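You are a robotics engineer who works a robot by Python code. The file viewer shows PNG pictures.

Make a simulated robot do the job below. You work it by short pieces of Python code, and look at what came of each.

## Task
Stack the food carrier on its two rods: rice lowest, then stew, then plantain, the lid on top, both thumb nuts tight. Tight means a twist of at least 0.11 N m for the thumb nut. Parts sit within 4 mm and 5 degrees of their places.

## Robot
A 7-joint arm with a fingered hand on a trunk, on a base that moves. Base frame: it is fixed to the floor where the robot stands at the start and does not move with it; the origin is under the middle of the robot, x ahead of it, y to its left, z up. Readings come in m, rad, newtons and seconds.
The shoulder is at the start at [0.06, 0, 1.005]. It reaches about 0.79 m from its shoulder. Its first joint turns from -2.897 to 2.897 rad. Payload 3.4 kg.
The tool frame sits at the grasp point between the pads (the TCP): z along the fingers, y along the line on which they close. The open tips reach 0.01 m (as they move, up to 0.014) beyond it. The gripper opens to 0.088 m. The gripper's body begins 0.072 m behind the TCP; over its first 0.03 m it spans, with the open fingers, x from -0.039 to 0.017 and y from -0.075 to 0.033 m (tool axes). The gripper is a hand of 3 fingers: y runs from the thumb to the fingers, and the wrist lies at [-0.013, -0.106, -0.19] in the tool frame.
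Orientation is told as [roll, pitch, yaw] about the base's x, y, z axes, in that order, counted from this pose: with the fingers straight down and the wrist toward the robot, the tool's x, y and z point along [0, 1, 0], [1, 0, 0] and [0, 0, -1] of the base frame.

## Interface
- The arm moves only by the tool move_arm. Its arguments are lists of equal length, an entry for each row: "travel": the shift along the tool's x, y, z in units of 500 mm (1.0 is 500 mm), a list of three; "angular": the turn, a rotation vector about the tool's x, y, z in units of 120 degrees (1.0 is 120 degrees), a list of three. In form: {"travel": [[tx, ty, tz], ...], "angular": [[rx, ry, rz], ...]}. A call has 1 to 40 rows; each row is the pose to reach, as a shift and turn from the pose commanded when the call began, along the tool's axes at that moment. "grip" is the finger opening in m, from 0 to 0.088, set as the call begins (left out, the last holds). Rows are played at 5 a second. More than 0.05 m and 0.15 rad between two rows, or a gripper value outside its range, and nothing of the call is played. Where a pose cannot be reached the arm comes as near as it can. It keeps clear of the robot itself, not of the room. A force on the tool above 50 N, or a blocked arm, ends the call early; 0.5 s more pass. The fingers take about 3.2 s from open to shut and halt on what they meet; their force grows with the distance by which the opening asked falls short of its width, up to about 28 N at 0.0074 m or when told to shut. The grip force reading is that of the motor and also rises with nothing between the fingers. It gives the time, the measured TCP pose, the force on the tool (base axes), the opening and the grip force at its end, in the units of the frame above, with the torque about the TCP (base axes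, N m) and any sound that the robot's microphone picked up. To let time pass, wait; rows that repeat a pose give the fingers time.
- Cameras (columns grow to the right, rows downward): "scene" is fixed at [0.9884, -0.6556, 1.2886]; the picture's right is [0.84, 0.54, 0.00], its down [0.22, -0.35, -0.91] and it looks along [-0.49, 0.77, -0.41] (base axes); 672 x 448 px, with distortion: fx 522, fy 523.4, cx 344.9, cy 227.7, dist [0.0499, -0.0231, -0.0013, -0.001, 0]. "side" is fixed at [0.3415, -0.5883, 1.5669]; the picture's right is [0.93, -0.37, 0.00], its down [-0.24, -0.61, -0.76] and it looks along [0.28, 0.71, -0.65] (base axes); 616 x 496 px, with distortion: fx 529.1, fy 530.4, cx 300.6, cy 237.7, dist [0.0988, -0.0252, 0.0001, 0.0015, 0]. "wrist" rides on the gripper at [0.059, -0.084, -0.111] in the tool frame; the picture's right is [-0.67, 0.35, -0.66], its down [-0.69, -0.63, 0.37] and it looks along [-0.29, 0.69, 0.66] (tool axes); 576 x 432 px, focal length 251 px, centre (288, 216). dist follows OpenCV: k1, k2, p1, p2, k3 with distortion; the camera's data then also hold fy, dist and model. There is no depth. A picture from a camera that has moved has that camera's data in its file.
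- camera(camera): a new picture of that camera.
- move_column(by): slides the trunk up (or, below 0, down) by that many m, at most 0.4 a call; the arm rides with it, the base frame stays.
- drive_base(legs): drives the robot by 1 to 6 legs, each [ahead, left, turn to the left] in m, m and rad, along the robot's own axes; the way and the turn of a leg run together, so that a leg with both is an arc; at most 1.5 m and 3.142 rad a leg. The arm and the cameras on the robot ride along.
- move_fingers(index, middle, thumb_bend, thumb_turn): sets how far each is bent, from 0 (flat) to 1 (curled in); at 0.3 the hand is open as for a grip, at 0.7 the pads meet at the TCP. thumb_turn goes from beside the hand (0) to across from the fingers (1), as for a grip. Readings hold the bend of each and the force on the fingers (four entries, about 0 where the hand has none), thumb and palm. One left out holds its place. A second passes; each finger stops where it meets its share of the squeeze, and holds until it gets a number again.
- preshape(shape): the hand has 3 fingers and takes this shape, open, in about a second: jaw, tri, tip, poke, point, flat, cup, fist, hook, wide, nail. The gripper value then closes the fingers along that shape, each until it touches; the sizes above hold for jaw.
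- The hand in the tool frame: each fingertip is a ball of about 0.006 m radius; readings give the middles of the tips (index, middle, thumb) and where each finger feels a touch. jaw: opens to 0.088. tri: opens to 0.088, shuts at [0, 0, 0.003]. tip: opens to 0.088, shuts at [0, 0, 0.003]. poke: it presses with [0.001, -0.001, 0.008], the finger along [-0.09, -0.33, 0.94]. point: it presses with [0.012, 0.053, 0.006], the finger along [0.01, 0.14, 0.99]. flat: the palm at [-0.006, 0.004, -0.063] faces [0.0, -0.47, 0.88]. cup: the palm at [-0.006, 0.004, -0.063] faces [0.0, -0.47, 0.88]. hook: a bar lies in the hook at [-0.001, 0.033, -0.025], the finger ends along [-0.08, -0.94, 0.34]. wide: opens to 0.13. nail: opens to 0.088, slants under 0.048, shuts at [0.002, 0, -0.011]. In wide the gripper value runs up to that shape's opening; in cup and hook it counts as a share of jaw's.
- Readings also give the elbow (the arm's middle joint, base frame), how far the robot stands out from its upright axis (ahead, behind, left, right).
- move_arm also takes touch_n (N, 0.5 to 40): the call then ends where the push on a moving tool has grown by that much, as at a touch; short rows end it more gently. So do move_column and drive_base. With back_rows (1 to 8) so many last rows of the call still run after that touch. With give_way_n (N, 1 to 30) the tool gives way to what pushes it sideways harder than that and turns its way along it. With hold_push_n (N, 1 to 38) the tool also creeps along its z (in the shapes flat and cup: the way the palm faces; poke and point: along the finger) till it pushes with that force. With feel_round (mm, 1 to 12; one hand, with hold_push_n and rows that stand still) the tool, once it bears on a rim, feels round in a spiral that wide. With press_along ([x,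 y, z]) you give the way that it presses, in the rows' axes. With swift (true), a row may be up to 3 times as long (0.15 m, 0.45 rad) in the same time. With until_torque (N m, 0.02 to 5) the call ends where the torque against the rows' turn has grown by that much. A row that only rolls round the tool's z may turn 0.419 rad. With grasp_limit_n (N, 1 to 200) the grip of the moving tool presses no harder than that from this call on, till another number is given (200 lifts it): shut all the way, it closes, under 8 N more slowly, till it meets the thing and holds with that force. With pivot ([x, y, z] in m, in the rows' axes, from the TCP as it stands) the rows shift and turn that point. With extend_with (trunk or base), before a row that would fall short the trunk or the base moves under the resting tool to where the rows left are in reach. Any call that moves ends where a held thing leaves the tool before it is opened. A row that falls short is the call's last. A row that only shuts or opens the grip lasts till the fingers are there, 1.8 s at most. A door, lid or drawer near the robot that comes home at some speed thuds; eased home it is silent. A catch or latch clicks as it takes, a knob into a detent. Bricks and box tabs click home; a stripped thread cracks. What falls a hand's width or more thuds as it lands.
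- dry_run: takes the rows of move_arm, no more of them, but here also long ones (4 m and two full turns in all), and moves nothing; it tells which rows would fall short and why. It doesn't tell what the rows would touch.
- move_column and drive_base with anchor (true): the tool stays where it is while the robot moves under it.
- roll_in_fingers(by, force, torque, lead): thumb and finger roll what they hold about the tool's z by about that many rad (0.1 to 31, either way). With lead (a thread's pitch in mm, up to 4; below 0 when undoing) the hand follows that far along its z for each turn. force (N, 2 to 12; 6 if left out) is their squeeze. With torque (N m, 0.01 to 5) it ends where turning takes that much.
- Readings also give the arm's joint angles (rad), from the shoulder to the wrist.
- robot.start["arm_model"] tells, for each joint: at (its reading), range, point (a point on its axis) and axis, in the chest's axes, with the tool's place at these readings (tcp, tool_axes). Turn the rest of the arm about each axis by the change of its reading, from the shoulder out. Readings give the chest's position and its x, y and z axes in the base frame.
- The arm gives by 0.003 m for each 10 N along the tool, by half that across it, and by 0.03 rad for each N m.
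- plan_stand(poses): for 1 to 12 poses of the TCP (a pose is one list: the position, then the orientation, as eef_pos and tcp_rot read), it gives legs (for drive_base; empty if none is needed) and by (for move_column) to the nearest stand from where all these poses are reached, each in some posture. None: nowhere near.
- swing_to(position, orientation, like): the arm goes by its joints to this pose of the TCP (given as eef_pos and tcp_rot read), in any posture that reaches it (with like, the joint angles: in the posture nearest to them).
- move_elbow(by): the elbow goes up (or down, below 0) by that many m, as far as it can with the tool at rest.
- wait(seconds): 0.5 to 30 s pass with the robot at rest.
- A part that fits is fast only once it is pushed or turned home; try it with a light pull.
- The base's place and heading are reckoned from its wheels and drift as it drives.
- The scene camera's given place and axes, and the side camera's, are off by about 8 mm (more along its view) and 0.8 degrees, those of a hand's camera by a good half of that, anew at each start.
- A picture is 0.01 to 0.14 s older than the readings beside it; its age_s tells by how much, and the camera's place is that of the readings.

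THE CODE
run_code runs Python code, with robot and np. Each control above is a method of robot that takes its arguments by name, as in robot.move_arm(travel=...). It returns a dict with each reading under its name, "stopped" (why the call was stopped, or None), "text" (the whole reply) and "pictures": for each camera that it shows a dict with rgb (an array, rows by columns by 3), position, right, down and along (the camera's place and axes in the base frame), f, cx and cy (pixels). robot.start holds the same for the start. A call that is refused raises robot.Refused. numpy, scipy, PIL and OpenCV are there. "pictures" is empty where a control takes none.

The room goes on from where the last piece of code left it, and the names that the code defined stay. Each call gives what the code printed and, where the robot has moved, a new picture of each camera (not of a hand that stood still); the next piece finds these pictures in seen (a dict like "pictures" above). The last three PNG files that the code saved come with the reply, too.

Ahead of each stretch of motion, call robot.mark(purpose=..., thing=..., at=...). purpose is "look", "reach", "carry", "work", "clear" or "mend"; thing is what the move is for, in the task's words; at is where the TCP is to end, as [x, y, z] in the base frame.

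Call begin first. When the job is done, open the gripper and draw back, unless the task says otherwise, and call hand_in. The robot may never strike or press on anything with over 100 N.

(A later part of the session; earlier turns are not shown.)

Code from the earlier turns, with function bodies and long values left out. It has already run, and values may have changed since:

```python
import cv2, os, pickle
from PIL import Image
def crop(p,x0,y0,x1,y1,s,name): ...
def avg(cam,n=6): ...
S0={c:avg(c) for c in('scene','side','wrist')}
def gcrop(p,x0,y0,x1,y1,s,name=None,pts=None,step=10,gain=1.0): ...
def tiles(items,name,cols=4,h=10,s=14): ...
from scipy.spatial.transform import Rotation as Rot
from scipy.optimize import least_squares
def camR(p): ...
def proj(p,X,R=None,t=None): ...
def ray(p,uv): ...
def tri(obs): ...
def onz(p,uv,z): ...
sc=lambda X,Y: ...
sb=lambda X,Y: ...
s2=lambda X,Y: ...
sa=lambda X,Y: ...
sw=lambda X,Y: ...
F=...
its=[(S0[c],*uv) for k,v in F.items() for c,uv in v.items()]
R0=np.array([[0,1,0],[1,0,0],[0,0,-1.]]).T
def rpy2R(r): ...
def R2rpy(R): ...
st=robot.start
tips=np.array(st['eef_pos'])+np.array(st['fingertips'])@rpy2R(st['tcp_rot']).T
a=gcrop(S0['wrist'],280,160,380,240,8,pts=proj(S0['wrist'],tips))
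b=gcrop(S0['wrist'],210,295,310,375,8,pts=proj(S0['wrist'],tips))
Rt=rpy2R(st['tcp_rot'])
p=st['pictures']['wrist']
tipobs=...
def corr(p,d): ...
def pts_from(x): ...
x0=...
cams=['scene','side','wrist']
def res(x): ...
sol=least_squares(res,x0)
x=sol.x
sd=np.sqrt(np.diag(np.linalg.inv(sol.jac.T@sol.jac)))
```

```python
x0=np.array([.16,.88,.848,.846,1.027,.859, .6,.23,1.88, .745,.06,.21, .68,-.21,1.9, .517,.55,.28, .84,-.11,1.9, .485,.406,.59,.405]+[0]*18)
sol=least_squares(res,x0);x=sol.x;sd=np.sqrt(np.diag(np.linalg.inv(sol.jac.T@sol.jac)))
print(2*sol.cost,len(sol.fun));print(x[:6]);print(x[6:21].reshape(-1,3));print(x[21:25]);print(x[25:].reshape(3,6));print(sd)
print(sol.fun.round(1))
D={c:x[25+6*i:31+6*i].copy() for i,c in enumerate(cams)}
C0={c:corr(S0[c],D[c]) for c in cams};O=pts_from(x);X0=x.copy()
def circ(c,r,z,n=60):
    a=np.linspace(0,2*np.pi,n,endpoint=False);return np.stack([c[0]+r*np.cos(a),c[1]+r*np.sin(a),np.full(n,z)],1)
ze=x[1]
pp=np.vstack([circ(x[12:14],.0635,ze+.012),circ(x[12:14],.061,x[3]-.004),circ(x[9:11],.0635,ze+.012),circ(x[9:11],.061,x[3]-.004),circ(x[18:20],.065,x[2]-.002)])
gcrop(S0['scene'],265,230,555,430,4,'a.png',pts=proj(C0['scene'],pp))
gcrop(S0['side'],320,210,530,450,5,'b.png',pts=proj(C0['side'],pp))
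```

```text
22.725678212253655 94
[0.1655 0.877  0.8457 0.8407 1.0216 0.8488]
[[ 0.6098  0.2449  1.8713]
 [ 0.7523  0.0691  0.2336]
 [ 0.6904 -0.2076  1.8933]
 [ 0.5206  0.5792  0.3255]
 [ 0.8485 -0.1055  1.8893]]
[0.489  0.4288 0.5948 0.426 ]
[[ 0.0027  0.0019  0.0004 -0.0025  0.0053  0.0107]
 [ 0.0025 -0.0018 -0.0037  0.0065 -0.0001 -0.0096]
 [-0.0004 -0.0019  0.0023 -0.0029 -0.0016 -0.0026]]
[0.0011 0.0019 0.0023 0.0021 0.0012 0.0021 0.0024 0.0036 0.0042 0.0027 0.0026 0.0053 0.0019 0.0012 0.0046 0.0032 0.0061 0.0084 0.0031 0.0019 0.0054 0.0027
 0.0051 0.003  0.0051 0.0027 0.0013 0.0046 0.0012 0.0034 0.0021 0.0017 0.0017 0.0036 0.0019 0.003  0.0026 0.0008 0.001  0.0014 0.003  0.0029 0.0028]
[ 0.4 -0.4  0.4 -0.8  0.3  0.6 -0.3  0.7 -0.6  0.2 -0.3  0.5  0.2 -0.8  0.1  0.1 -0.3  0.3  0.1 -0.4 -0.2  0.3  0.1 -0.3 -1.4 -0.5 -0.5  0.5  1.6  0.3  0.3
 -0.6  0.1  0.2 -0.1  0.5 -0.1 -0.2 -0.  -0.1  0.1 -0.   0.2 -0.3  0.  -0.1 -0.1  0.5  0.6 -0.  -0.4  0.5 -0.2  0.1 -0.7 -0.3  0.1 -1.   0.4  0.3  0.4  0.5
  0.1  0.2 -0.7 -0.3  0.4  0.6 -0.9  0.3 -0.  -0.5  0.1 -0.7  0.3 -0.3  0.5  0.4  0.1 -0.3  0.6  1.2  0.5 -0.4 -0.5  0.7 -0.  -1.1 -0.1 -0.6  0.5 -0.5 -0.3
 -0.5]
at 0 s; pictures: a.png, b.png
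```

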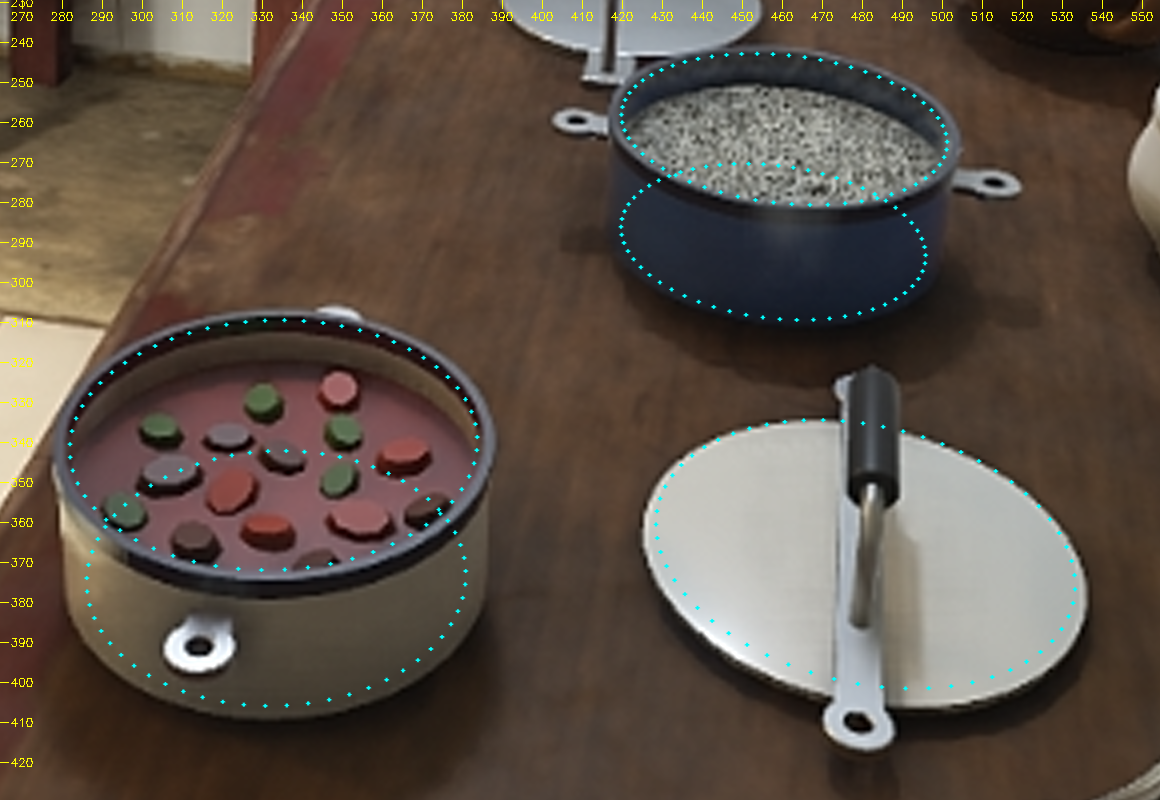

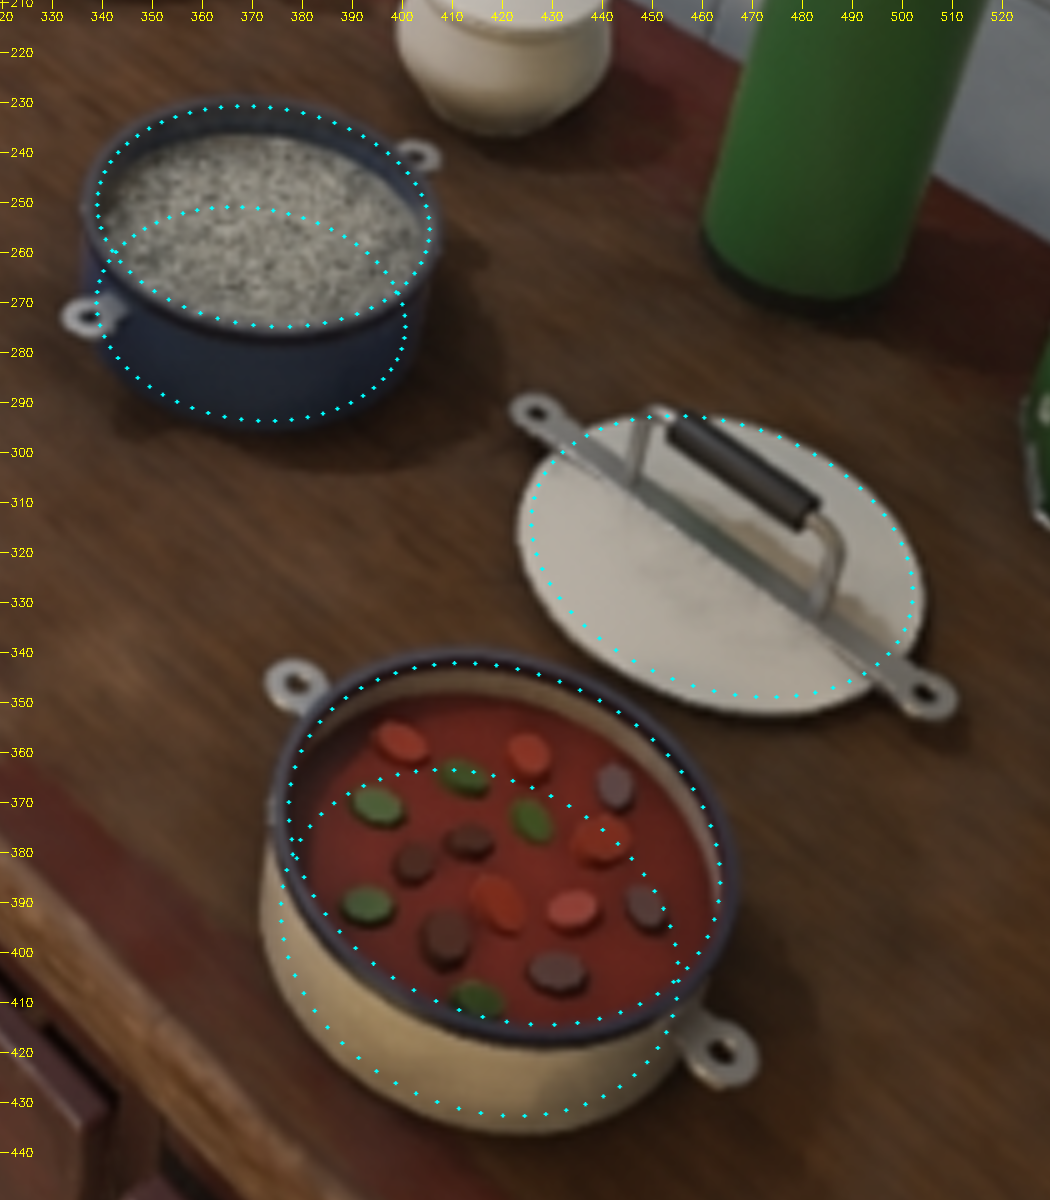

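```python
ZT=0.836
for uv in [(392,147),(340,232),(290,318),(212,447)]: print('edge',onz(C0['scene'],uv,ZT))
for uv in [(84,145),(180,240),(370,430),(430,492)]: print('edge side',onz(C0['side'],uv,ZT))
def T2(a,b): return tri([(C0['scene'],a),(C0['side'],b)])
print('thermos top',T2((643,166),(512,149)));print('teapot knob',T2((543,166),(337,137)));print('sugar knob',T2((583,244),(424,196)))
print('milk cap',T2((554,112),(290,77)))
print('platform corner',T2((240,190),(58,311)))
print('handle end',tri([(C0['scene'],sa(873,480)),(C0['side'],s2(808,512)),(C0['wrist'],sw(1008,407))]))
print('handle end2',tri([(C0['side'],s2(677,424)),(C0['wrist'],sw(924,338))]))
print('base',[onz(C0['scene'],(243,394),z) for z in(.15,.2,.25,.3)],[onz(C0['side'],(158,490),z) for z in(.15,.2,.25,.3)])
x=X0
pp=np.vstack([circ(x[i:i+2],r,z) for i in(9,12,15) for r,z in((.066,.889),(.064,.872))])
gcrop(S0['scene'],270,235,520,415,5,'a.png',pts=proj(C0['scene'],pp))
gcrop(S0['wrist'],70,0,290,215,5,'b.png',pts=proj(C0['wrist'],pp))
AM=robot.start['arm_model'];q0=np.array(AM['at']);RNG=np.array(AM['range']);PT=np.array(AM['point']);AX=np.array(AM['axis']);AX/=np.linalg.norm(AX,axis=1)[:,None]
def fk(q):
    R=np.eye(3);t=np.zeros(3);js=[]
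    for i in range(7):
        js.append(R@PT[i]+t)
        Ri=Rot.from_rotvec(AX[i]*(q[i]-q0[i])).as_matrix()
        t=t+R@(PT[i]-Ri@PT[i]);R=R@Ri
    return R@np.array(AM['tcp'])+t,R@np.array(AM['tool_axes']).T,np.array(js)
def ik(p,R,stand,qs=None,zc=1.0047):
    Rb=Rot.from_euler('z',stand[2]).as_matrix();tb=np.array([stand[0],stand[1],zc])
    pl=Rb.T@(p-tb);Rl=Rb.T@R;qs=q0 if qs is None else qs
    def f(q):
        a,b,_=fk(q);return np.r_[(a-pl)*100,Rot.from_matrix(b.T@Rl).as_rotvec()*20,(q-qs)*.05]
    s=least_squares(f,np.clip(qs,RNG[:,0]+.02,RNG[:,1]-.02),bounds=(RNG[:,0],RNG[:,1]))
    js=fk(s.x)[2]@Rb.T+tb
    return s.x,np.linalg.norm(s.fun[:6]),js
def rimpose(c,yaw,z,pitch=-.3):
    return np.array([c[0]-.066*np.cos(yaw),c[1]-.066*np.sin(yaw),z]),[0,pitch,yaw]
d=np.radians
poses={'rice':rimpose(x[9:11],d(73),.882),'rice_up':rimpose(x[6:8],d(-13),1.06),'rice_dn':rimpose(x[6:8],d(-13),.887),
'stew':rimpose(x[12:14],d(-12),.882),'plant':rimpose(x[15:17],d(68),.882),'lid':(np.array([.8485,-.1055,.878]),[0,0,d(18)]),
'lid_on':(np.array([.61,.245,1.07]),[0,0,d(17)]),'nutA':(np.array([.489,.429,.846]),[0,0,d(40)]),'nutB':(np.array([.595,.426,.846]),[0,0,d(17)]),
'rodN':(np.array([.634,.166,1.03]),[0,0,d(17)]),'rodF':(np.array([.585,.324,1.03]),[0,0,d(17)])}
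print(robot.plan_stand(poses=[list(map(float,list(p)+list(r))) for p,r in poses.values()])['text'])
for stand in [(.15,.08,.3),(.17,.03,.3)]:
    print(stand)
    for k,(p,r) in poses.items():
        q,e,js=ik(p,rpy2R(r),stand);print(k,q.round(2),round(e,3),js[3].round(2),js[5].round(2))
```

```text
edge [0.2721 0.7652 0.836 ]
edge [0.4683 0.1559 0.836 ]
edge [ 0.5679 -0.1405  0.836 ]
edge [ 0.6441 -0.3768  0.836 ]
edge side [0.2638 0.7678 0.836 ]
edge side [0.4194 0.2984 0.836 ]
edge side [ 0.5983 -0.2337  0.836 ]
edge side [ 0.6332 -0.3409  0.836 ]
thermos top (array([0.9715, 0.0223, 1.0943]), [array([-0.2,  0.3]), array([ 0.1, -0.2])])
teapot knob (array([0.8014, 0.3549, 0.9754]), [array([ 0.3, -0.4]), array([-0.1,  0.4])])
sugar knob (array([0.9138, 0.1559, 0.9221]), [array([-0.4,  0.5]), array([ 0.1, -0.5])])
milk cap (array([0.7669, 0.5618, 1.0341]), [array([ 0.1, -0.2]), array([-0.1,  0.2])])
platform corner (array([0.1851, 0.1639, 0.8627]), [array([-2.8,  2.9]), array([ 1. , -5.2])])
handle end (array([ 0.8561, -0.1312,  0.887 ]), [array([-0.6,  0.7]), array([0.1, 0. ]), array([ 0. , -0.5])])
handle end2 (array([ 0.8382, -0.0812,  0.8867]), [array([-0. ,  0.2]), array([ 0. , -0.2])])
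base [array([0.0496, 0.2425, 0.15  ]), array([0.091, 0.203, 0.2  ]), array([0.1324, 0.1636, 0.25  ]), array([0.1738, 0.1241, 0.3   ])] [array([0.2422, 0.1516, 0.15  ]), array([0.2457, 0.1255, 0.2   ]), array([0.2493, 0.0994, 0.25  ]), array([0.2528, 0.0732, 0.3   ])]
legs: [[0.225, -0.075, 0.0], [0.0, 0.0, 0.262]]
by: -0.1
(0.15, 0.08, 0.3)
rice [ 0.84  1.07  0.17  0.84  0.78  1.46 -1.9 ] 0.0 [ 0.42 -0.02  1.1 ] [ 0.7  -0.15  1.03]
rice_up [ 1.13 -1.06  0.99  2.17  0.63  0.76  0.23] 0.0 [0.08 0.28 1.15] [0.39 0.28 1.21]
rice_dn [-0.05  0.04  0.45  2.45 -1.56  0.78  2.3 ] 0.002 [0.24 0.13 1.26] [0.39 0.28 1.04]
stew [ 0.77  0.44 -0.37  1.96  1.79  0.59 -2.08] 0.001 [0.33 0.02 1.23] [ 0.47 -0.17  1.03]
plant [-0.61  0.37 -0.07  2.03  2.09  0.34 -2.3 ] 0.002 [0.29 0.19 1.24] [0.45 0.37 1.03]
lid [ 0.7   1.34 -0.23  0.24  0.72  1.05 -0.89] 1.784 [ 0.45 -0.01  1.03] [ 0.73 -0.14  1.06]
lid_on [ 0.34 -0.1   0.35  1.8   0.03  0.79  0.  ] 0.0 [0.21 0.11 1.27] [0.51 0.2  1.26]
nutA [-1.17  0.31 -0.63  2.17  0.51  0.09 -0.27] 0.002 [0.24 0.2  1.24] [0.42 0.35 1.04]
nutB [-1.16  0.66 -0.84  1.81  0.49  0.3   0.16] 0.001 [0.25 0.27 1.2 ] [0.5  0.38 1.04]
rodN [ 0.38 -0.05  0.15  1.88  0.22  0.69 -0.35] 0.0 [0.23 0.1  1.27] [0.54 0.12 1.22]
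rodF [ 0.16 -0.04  0.43  1.86 -0.23  0.7   0.41] 0.001 [0.23 0.11 1.27] [0.49 0.28 1.22]
(0.17, 0.03, 0.3)
rice [ 0.81  0.87  0.2   1.2   0.83  1.3  -1.98] 0.0 [ 0.42 -0.05  1.15] [ 0.7  -0.15  1.03]
rice_up [ 1.13 -1.17  1.04  2.08  0.66  0.88  0.36] 0.0 [0.09 0.24 1.12] [0.39 0.28 1.21]
rice_dn [-0.24  0.13  0.44  2.35 -1.44  0.92  2.3 ] 0.001 [0.28 0.09 1.26] [0.39 0.28 1.04]
stew [ 0.61  0.29 -0.46  2.18  1.94  0.56 -2.23] 0.001 [0.32 0.   1.25] [ 0.47 -0.17  1.03]
plant [-0.06  0.56  0.71  1.9   0.41 -0.13 -0.81] 0.001 [0.37 0.12 1.21] [0.45 0.37 1.03]
lid [ 0.62  1.11 -0.11  0.64  0.61  0.93 -0.91] 0.001 [ 0.46 -0.03  1.09] [ 0.75 -0.15  1.07]
lid_on [ 0.29 -0.1   0.46  1.79 -0.09  0.8   0.22] 0.001 [0.23 0.06 1.27] [0.51 0.2  1.26]
nutA [-1.4   0.45 -0.76  2.05  0.49  0.16 -0.07] 0.001 [0.23 0.19 1.23] [0.42 0.35 1.04]
nutB [-1.26  0.76 -0.87  1.69  0.43  0.38  0.35] 0.001 [0.26 0.24 1.18] [0.5  0.38 1.04]
rodN [ 0.38 -0.1   0.3   1.93  0.12  0.67 -0.14] 0.0 [0.23 0.06 1.27] [0.54 0.12 1.22]
rodF [-0.04  0.02  0.4   1.8  -0.39  0.76  0.65] 0.001 [0.26 0.07 1.26] [0.49 0.28 1.22]
at 0 s; pictures: scene, wrist, side, a.png, b.png
```

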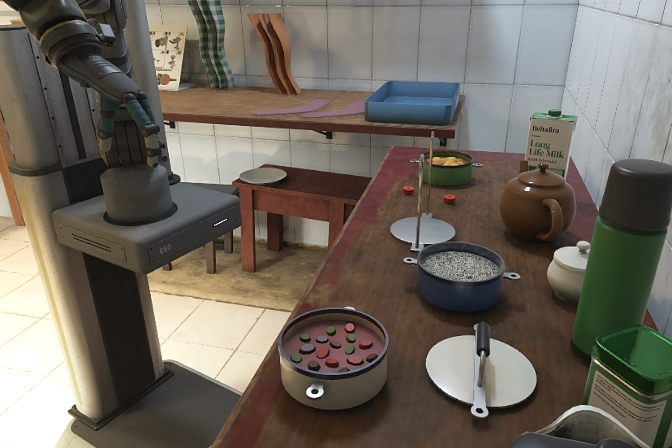

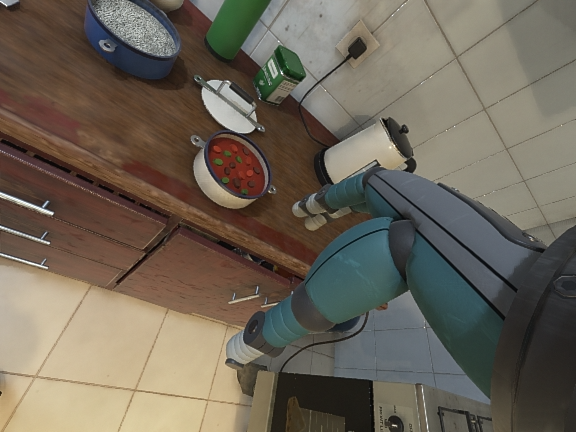

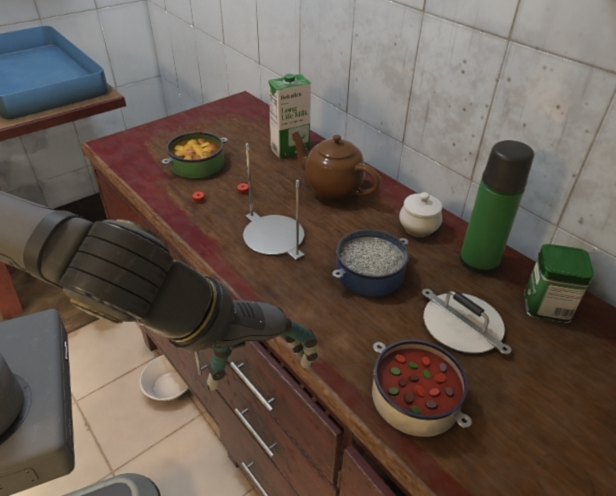

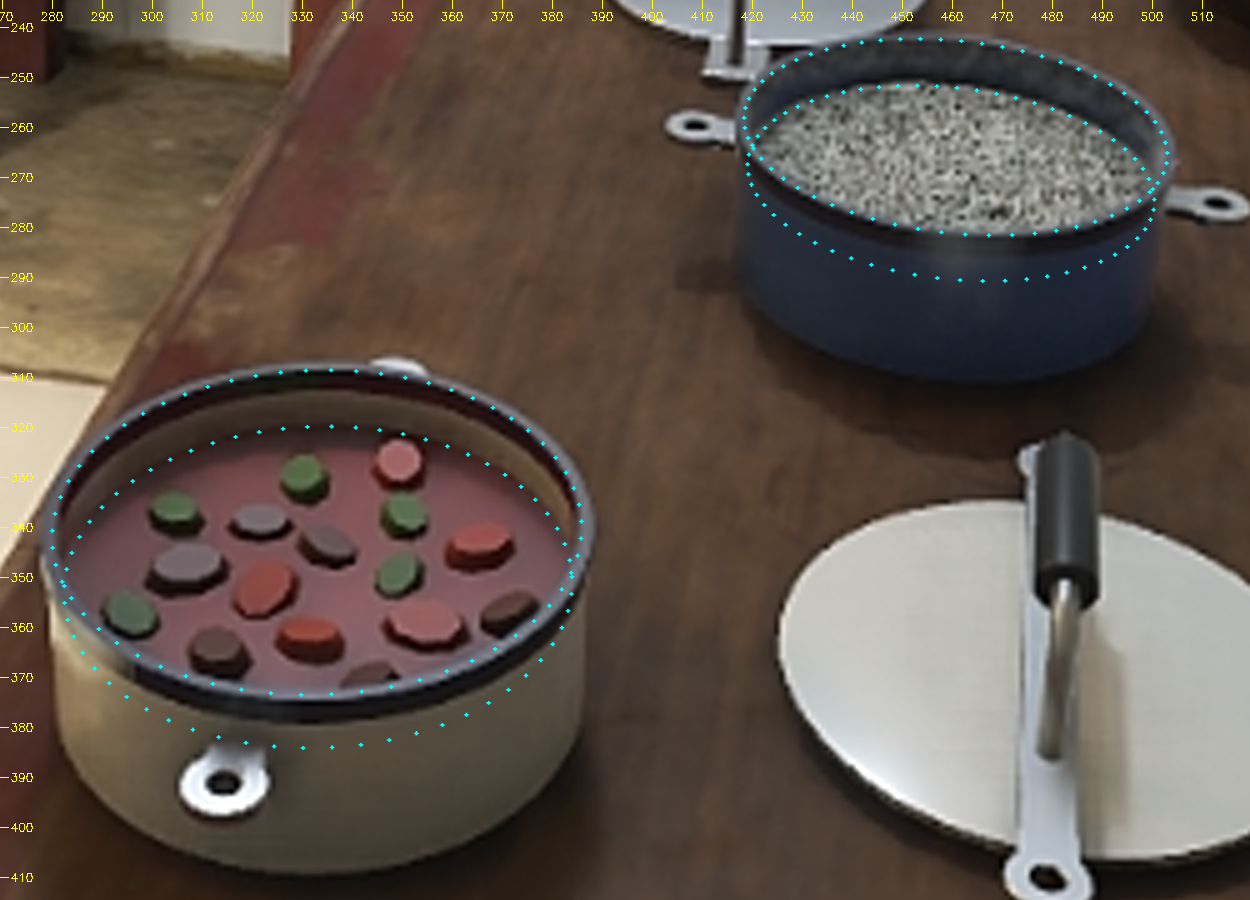

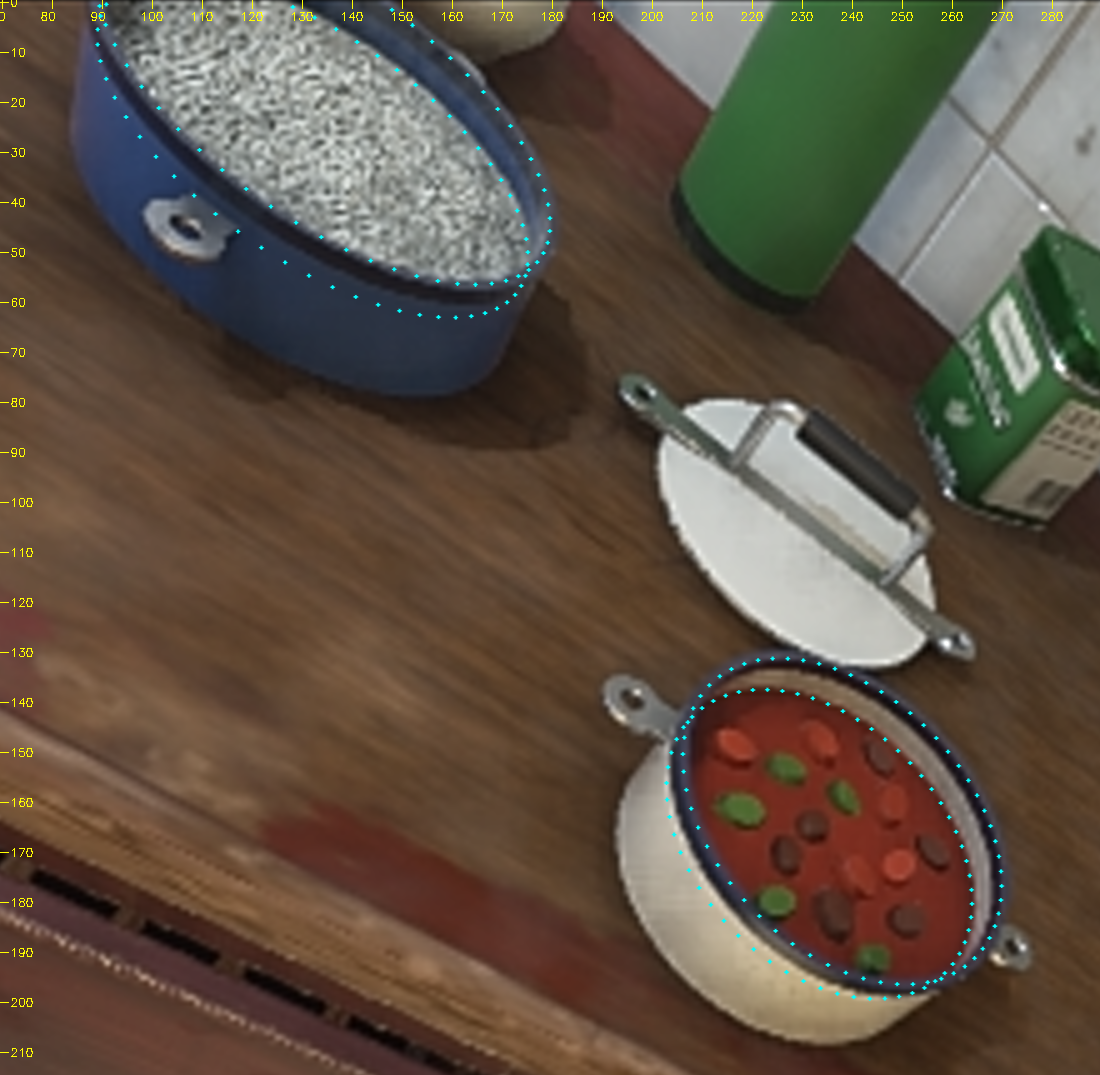

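```python
print('bowl',onz(C0['side'],(168,377),.04))
LOG=[]
def show(r):
    LOG.append({k:v for k,v in r.items() if k!='pictures'})
    for k in ('stopped','clock','eef_pos','tcp_rot','ft_force','wrist_torque','gripper_width','gripper_force','bend','finger forces','joint angles','chest position'): print(k,r.get(k),end='; ')
    ex={k:v for k,v in r.items() if k not in robot.start}
    print(ex)
robot.mark(purpose='reach',thing='rice pot',at=[0.665,-0.151,1.10])
r=robot.drive_base(legs=[[0.176,-0.057,0.31]]);show(r);print(r['text'])
S1={c:avg(c) for c in cams};r1=r
Rt=rpy2R(r['tcp_rot']);p=S1['wrist']
print(Rt.T@(p['position']-np.array(r['eef_pos'])), Rt.T@camR(p))
gcrop(S1['wrist'],0,0,576,432,2,'a.png',pts=proj(corr(S1['wrist'],D['wrist']),np.array(list(O.values()))),step=20)
```

```text
bowl [0.3246 0.5699 0.04  ]
stopped None; clock 1.8; eef_pos [0.6641, -0.1428, 1.1011]; tcp_rot [0.001, 0.0, 0.316]; ft_force [0.5, -0.3, 0.3]; wrist_torque [0.02, 0.03, 0.0]; gripper_width 0.0881; gripper_force 0.1; bend [0.3, 0.3, 0.3, 0.97]; finger forces [0.0, 0.0, 0.1, 0.0, 0.0, 0.1]; joint angles [0.635, 0.127, -0.188, 1.454, 0.531, 1.141, -0.937]; chest position [0.1783, -0.0298, 1.0056]; {}
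clock: 1.8
eef_pos: [0.6641, -0.1428, 1.1011]
tcp_rot: [0.001, 0.0, 0.316]
ft_force: [0.5, -0.3, 0.3]
wrist_torque: [0.02, 0.03, 0.0]
gripper_width: 0.0881
gripper_force: 0.1
shape: jaw
bend: [0.3, 0.3, 0.3, 0.97]
finger forces: [0.0, 0.0, 0.1, 0.0, 0.0, 0.1]
fingertips: [[0.0053, 0.049, 0.0023], [-0.0093, 0.05, 0.0028], [-0.0003, -0.0503, 0.0013]]
joint angles: [0.635, 0.127, -0.188, 1.454, 0.531, 1.141, -0.937]
elbow: [0.2952, -0.0359, 1.2588]
trunk travel left (down, up): [-0.478, 0.112]
robot x, y, heading: [0.1784, -0.0307, 0.315]
stands out: [0.492, 0.27, 0.264, 0.321]
chest position: [0.1783, -0.0298, 1.0056]
chest axes: [[0.9506, 0.3104, 0.0003], [-0.3104, 0.9506, -0.0001], [-0.0003, 0.0, 1.0]]
[ 0.0573 -0.0832 -0.1104] [[-0.6693 -0.6853 -0.287 ]
 [ 0.3472 -0.63    0.6946]
 [-0.6569  0.3653  0.6596]]
at 2 s; pictures: scene, wrist, side, a.png
```

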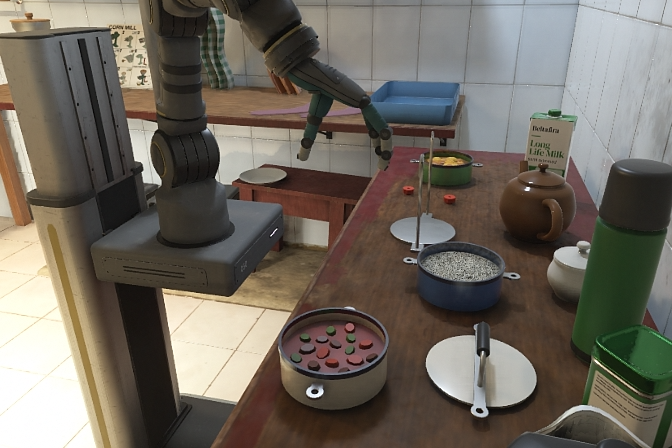

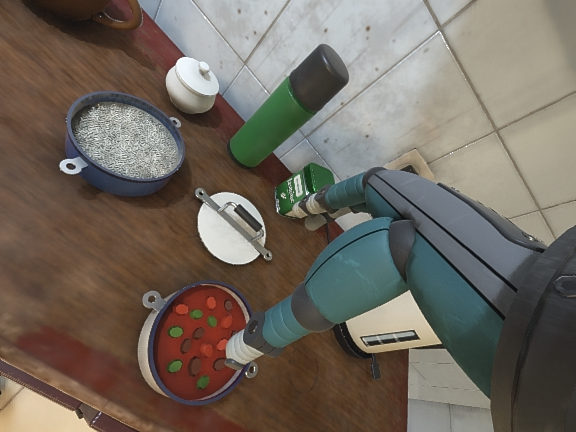

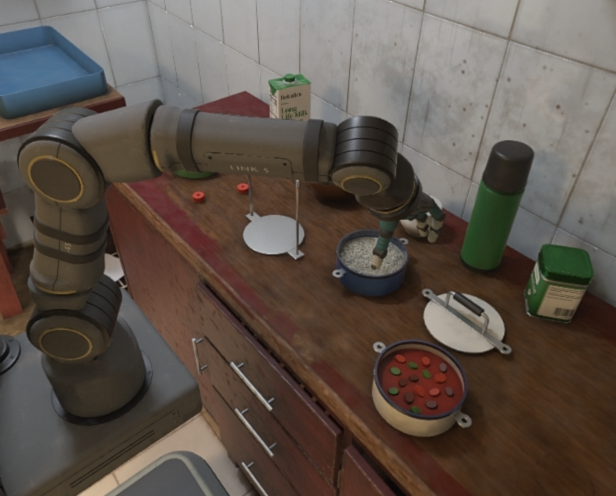

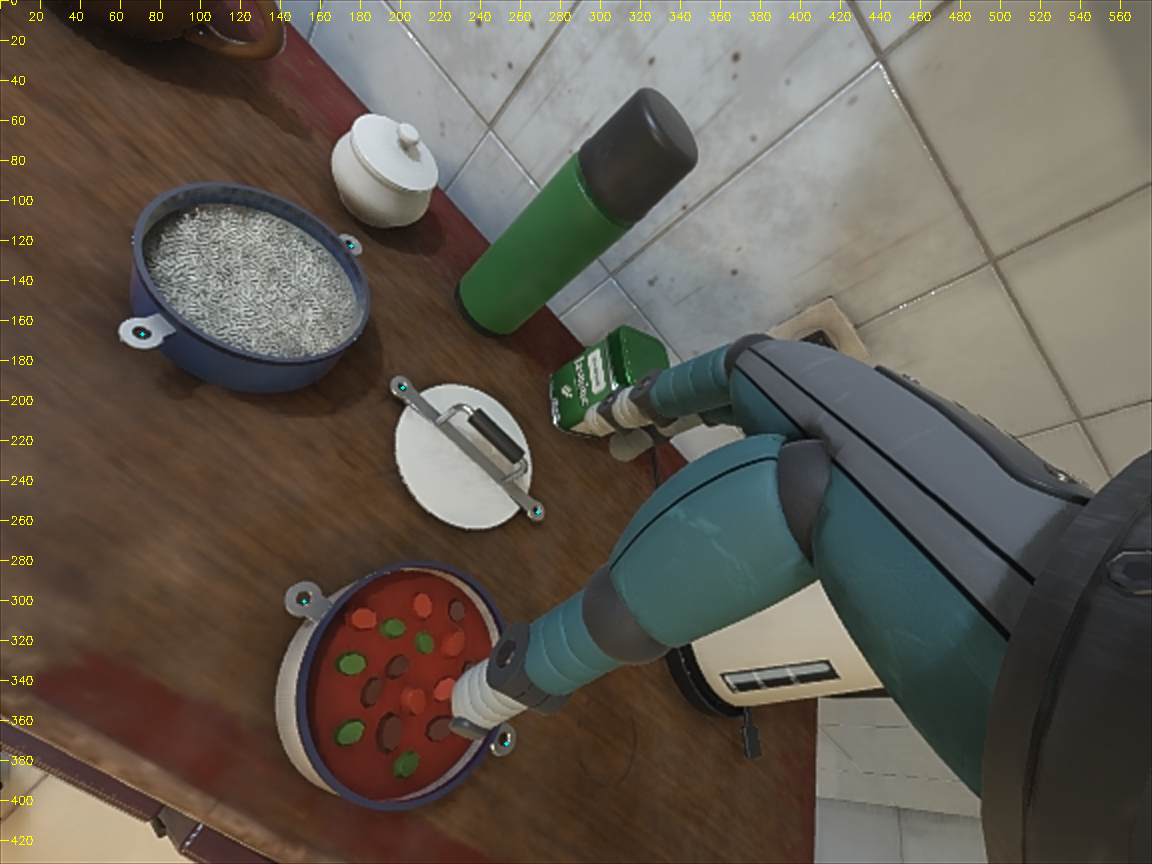

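```python
from scipy.interpolate import PchipInterpolator
from scipy.spatial.transform import Slerp
CAMT=np.array([.059,-.084,-.111])
RCT=Rot.from_matrix([rpy2R(st['tcp_rot']).T@camR(S0['wrist']),rpy2R(r1['tcp_rot']).T@camR(S1['wrist'])]).mean().as_matrix()
def pose_cam(p):
    R=camR(p)@RCT.T;return p['position']-R@CAMT,R
def pose_fk(r):
    a,b,_=fk(np.array(r['joint angles']));Rb=np.array(r['chest axes']).T
    return Rb@a+np.array(r['chest position']),Rb@b
for rr,S in((st,S0),(r1,S1)): print(rr['eef_pos'],pose_cam(S['wrist'])[0],pose_fk(rr)[0])
CMD=[(np.array(r1['eef_pos'])+pose_cam(S1['wrist'])[0]+pose_fk(r1)[0])/3,pose_cam(S1['wrist'])[1]]
def path(wps,v=.2,w=.65,blend=.04,nmin=2,start=None):
    """wps: list of (p,R); a rounded polyline with eased timing -> list of poses"""
    s0=CMD if start is None else start
    ps=[np.array(s0[0])]+[np.array(p,float) for p,_ in wps];Rs=[s0[1]]+[R for _,R in wps]
    T=[0]
    for i in range(1,len(ps)):
        T.append(T[-1]+max(np.linalg.norm(ps[i]-ps[i-1])/v,Rot.from_matrix(Rs[i-1].T@Rs[i]).magnitude()/w,1e-3))
    T=np.array(T);E=np.unwrap(np.array([R2rpy(R) for R in Rs]),axis=0);Y=np.hstack([np.array(ps),E])
    def at(t):
        h=min(blend/v,t,T[-1]-t);tt=t+np.linspace(-h,h,21)
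        return np.array([np.interp(tt,T,Y[:,k]).mean() for k in range(6)])
    ta=min(.5,T[-1]);tot=T[-1]+ta;n=max(nmin,int(np.ceil(tot/.2)));out=[]
    for k in range(1,n+1):
        t=tot*k/n
        s=t*t/(2*ta) if t<ta else (T[-1]-(tot-t)**2/(2*ta) if t>tot-ta else t-ta/2)
        y=at(min(s,T[-1]));out.append((y[:3],rpy2R(y[3:])))
    return out
def rows(poses):
    p0,R0_=CMD
    return dict(travel=[(R0_.T@(p-p0)/.5).tolist() for p,R in poses],angular=[(Rot.from_matrix(R0_.T@R).as_rotvec()/np.radians(120)).tolist() for p,R in poses])
def meas(r):
    ps=[np.array(r['eef_pos'])];R=rpy2R(r['tcp_rot'])
    if 'wrist' in r.get('pictures',{}):
        a,R=pose_cam(r['pictures']['wrist']);ps.append(a)
    return np.mean(ps,0),R
def play(poses,**kw):
    global last
    r=robot.move_arm(**rows(poses),**kw);last=r
    if r['stopped'] is None: CMD[0],CMD[1]=poses[-1]
    else: CMD[0],CMD[1]=meas(r)
    show(r);LOG[-1]['cmd']=(CMD[0].copy(),CMD[1].copy())
    print('cmd',CMD[0],R2rpy(CMD[1]),'fk',pose_fk(r)[0],end=' ')
    if 'wrist' in r['pictures']: a,b=pose_cam(r['pictures']['wrist']);print('cam',a,R2rpy(b))
    print()
    return r
SN={'0':dict(S0,r=st),'1':dict(S1,r=r1)}
def snap(name,n=6):
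    SN[name]={c:avg(c,n) for c in cams};SN[name]['r']=last;SN[name]['cmd']=(CMD[0].copy(),CMD[1].copy());return SN[name]
yawR=d(75)
pg,rg=rimpose(X0[9:11],yawR,.882);Rg=rpy2R(rg)
pp=path([(pg+[0,0,.09],Rg),(pg+[0,0,.04],Rg)])
print(len(pp),robot.dry_run(**rows(pp))['text'])
pu,ru=rimpose(X0[6:8],yawR-d(86),1.09)
print(robot.dry_run(**rows([pp[-1],(pg,Rg),(pg+[0,0,.21],Rg),(pu,rpy2R(ru)),(pu-[0,0,.2],rpy2R(ru))]))['text'])
```

```text
[0.4277, -0.2589, 1.1015] [ 0.4262 -0.2599  1.1018] [ 0.4285 -0.2592  1.1011]
[0.6641, -0.1428, 1.1011] [ 0.6653 -0.1442  1.1005] [ 0.6661 -0.1431  1.102 ]
12 every row is in reach
fingertips at the last pose, as now bent (base frame): [[0.743, 0.053, 0.934], [0.757, 0.05, 0.933], [0.723, -0.04, 0.906]]
every row is in reach
fingertips at the last pose, as now bent (base frame): [[0.593, 0.254, 0.902], [0.592, 0.24, 0.901], [0.499, 0.267, 0.874]]
at 2 s; pictures: scene, wrist, side
```

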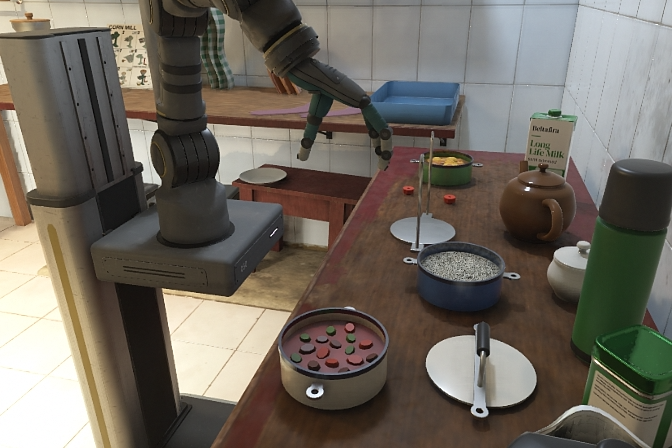

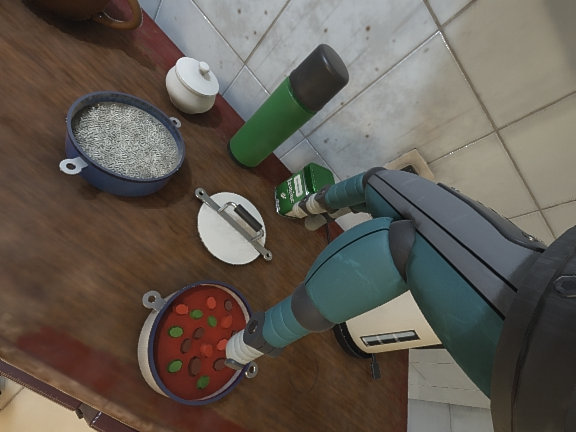

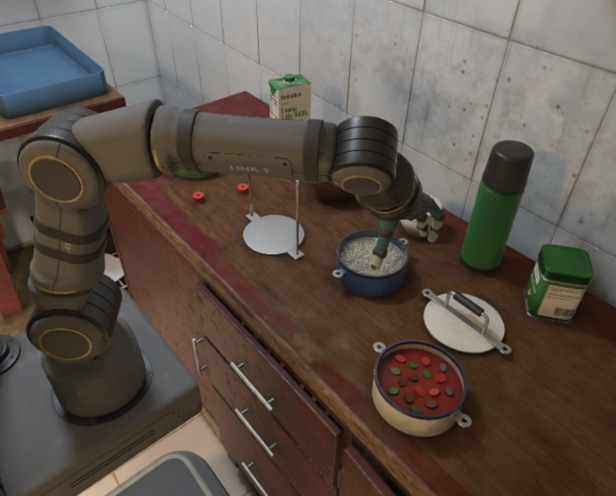

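```python
robot.mark(purpose='reach',thing='rice pot',at=pg.tolist())
r=play(pp,grip=0.03);print(r['fingertips'])
S=snap('2')
gcrop(S['wrist'],0,0,576,432,2,'a.png',pts=proj(corr(S['wrist'],D['wrist']),np.vstack([np.array(list(O.values())),circ(X0[9:11],.066,.889)])),step=20)
def tipsW(r,pose=None):
    p,R=(np.array(r['eef_pos']),rpy2R(r['tcp_rot'])) if pose is None else pose
    return p+np.array(r['fingertips'])@R.T
def around(S,c,X,h,s,name=None,pts=None):
    C=corr(S[c],D[c]);u,v=proj(C,X);u=int(u);v=int(v)
    return gcrop(S[c],u-h,v-h,u+h,v+h,s,name,pts=None if pts is None else proj(C,np.atleast_2d(pts)))
around(S,'scene',CMD[0],70,6,'b.png',tipsW(r));around(S,'side',CMD[0],70,6,'c.png',tipsW(r))
```

```text
stopped None; clock 4.8; eef_pos [0.7355, 0.0052, 0.9202]; tcp_rot [0.002, -0.301, 1.31]; ft_force [-0.8, -0.9, 0.5]; wrist_torque [0.01, 0.01, 0.03]; gripper_width 0.0283; gripper_force 0.1; bend [0.57, 0.57, 0.57, 1.0]; finger forces [0.0, 0.0, 0.1, 0.1, 0.0, 0.1]; joint angles [0.656, 0.728, 0.08, 1.302, 0.939, 1.307, -1.944]; chest position [0.1784, -0.0298, 1.0056]; {"joints allow a turn about the tool's z of": [1.396, -0.873]}
cmd [0.7352 0.0054 0.922 ] [ 0.    -0.3    1.309] fk [0.7359 0.0044 0.9212] 
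[[0.0052, 0.0213, 0.0033], [-0.0083, 0.0212, 0.0034], [-0.0001, -0.022, 0.0023]]
at 5 s; pictures: scene, wrist, side, a.png, b.png, c.png
```

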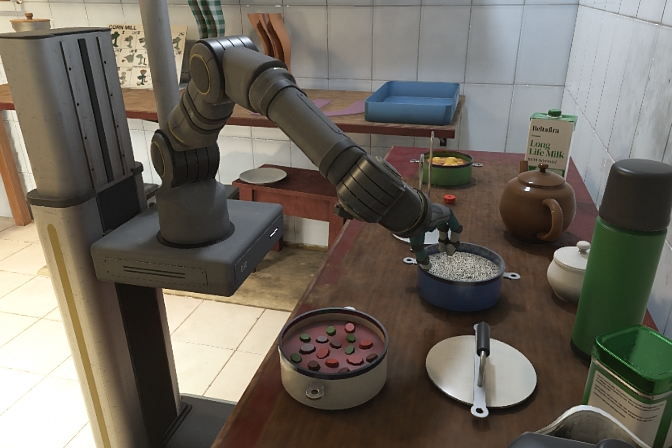

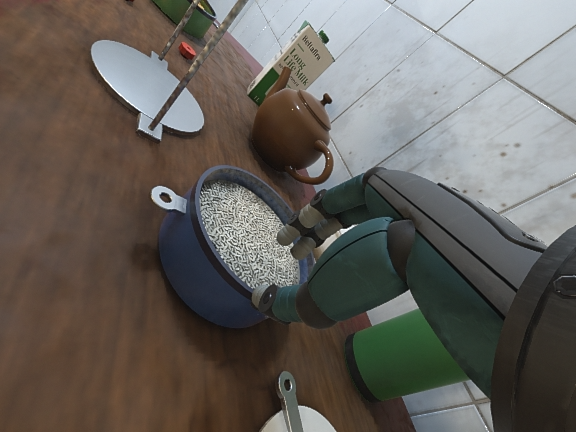

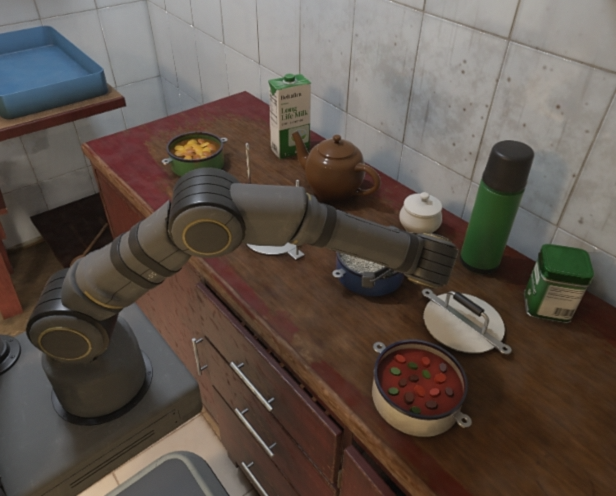

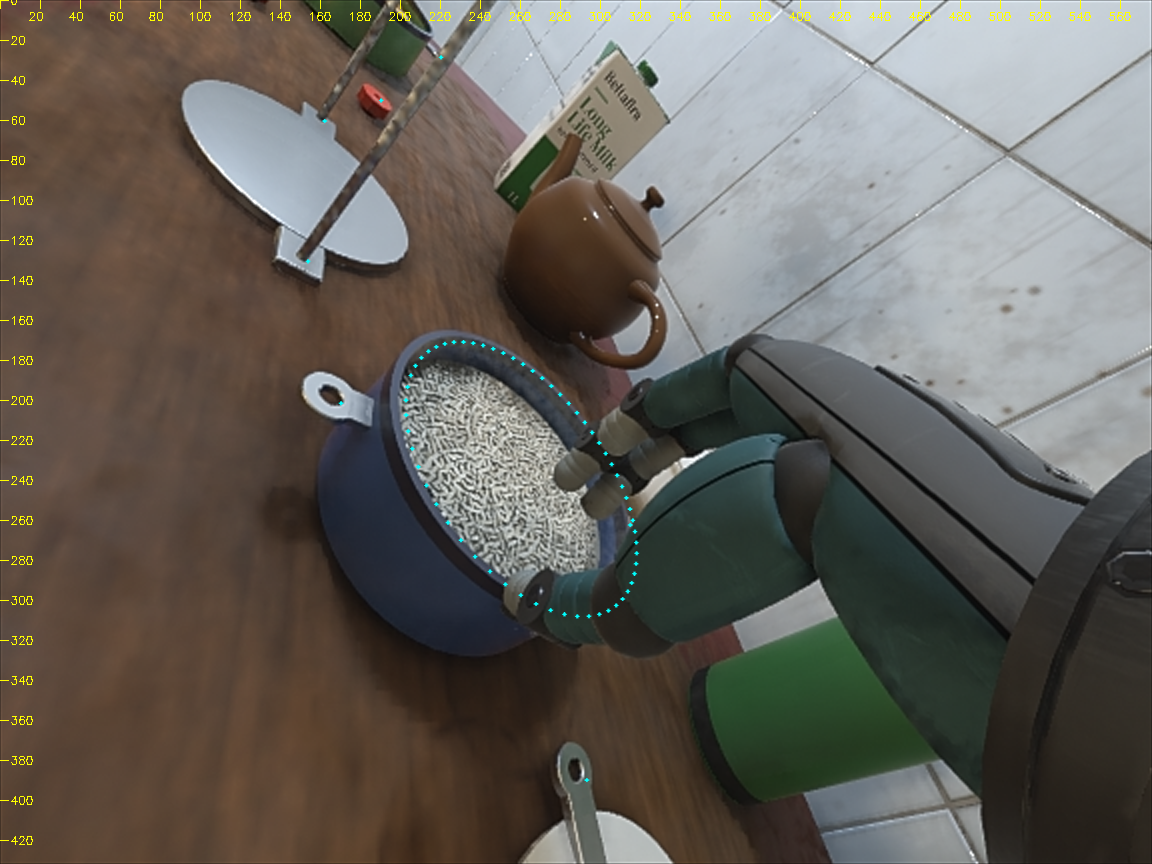

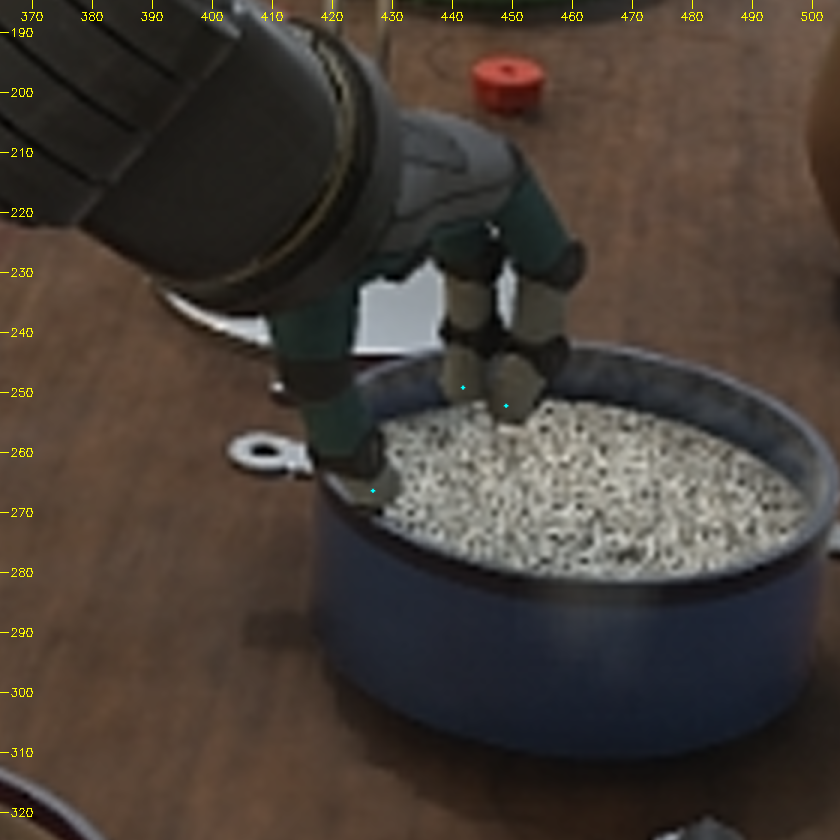

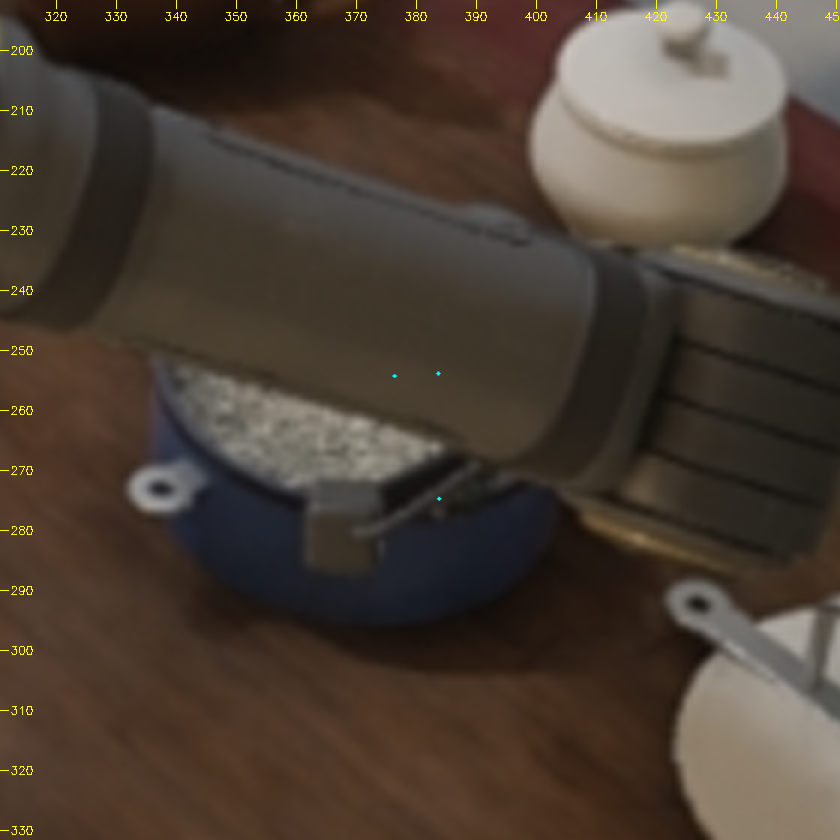

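```python
h2=lambda X,Y:((X+.5)/2-.5,(Y+.5)/2-.5)
OB=[('0',c,k,uv) for k,v in F.items() for c,uv in v.items()]
new=[('1','wrist','ri1',h2(141,332)),('1','wrist','ri2',h2(350,243)),('1','wrist','li2',h2(402,385)),('1','wrist','li1',h2(536,510)),('1','wrist','st2',h2(303,599)),('1','wrist','st1',h2(504,739)),
('2','wrist','ri1',h2(331,396)),('2','wrist','li2',h2(574,768)),('2','wrist','rodN_bot',h2(302,256)),('2','wrist','rodF_bot',h2(321,117)),('2','wrist','nutB',h2(378,97)),
('1','scene','tip1',(386,153)),('1','scene','tip2',(303,156)),('1','side','tip1',(432,238)),('1','side','tip2',(376,264)),('2','scene','tip1',(449.5,251.5)),('2','scene','tip2',(427,266.5)),('2','wrist','tip0',(285,237)),('2','wrist','tip1',(298,251)),('2','wrist','tip2',(262,294))]
tiles([(SN[s][c],*uv) for s,c,k,uv in new],'a.png',cols=5,h=11,s=12)
gcrop(SN['2']['wrist'],140,150,380,340,5,'b.png',gain=1.5)
```

```text
at 5 s; pictures: a.png, b.png
```

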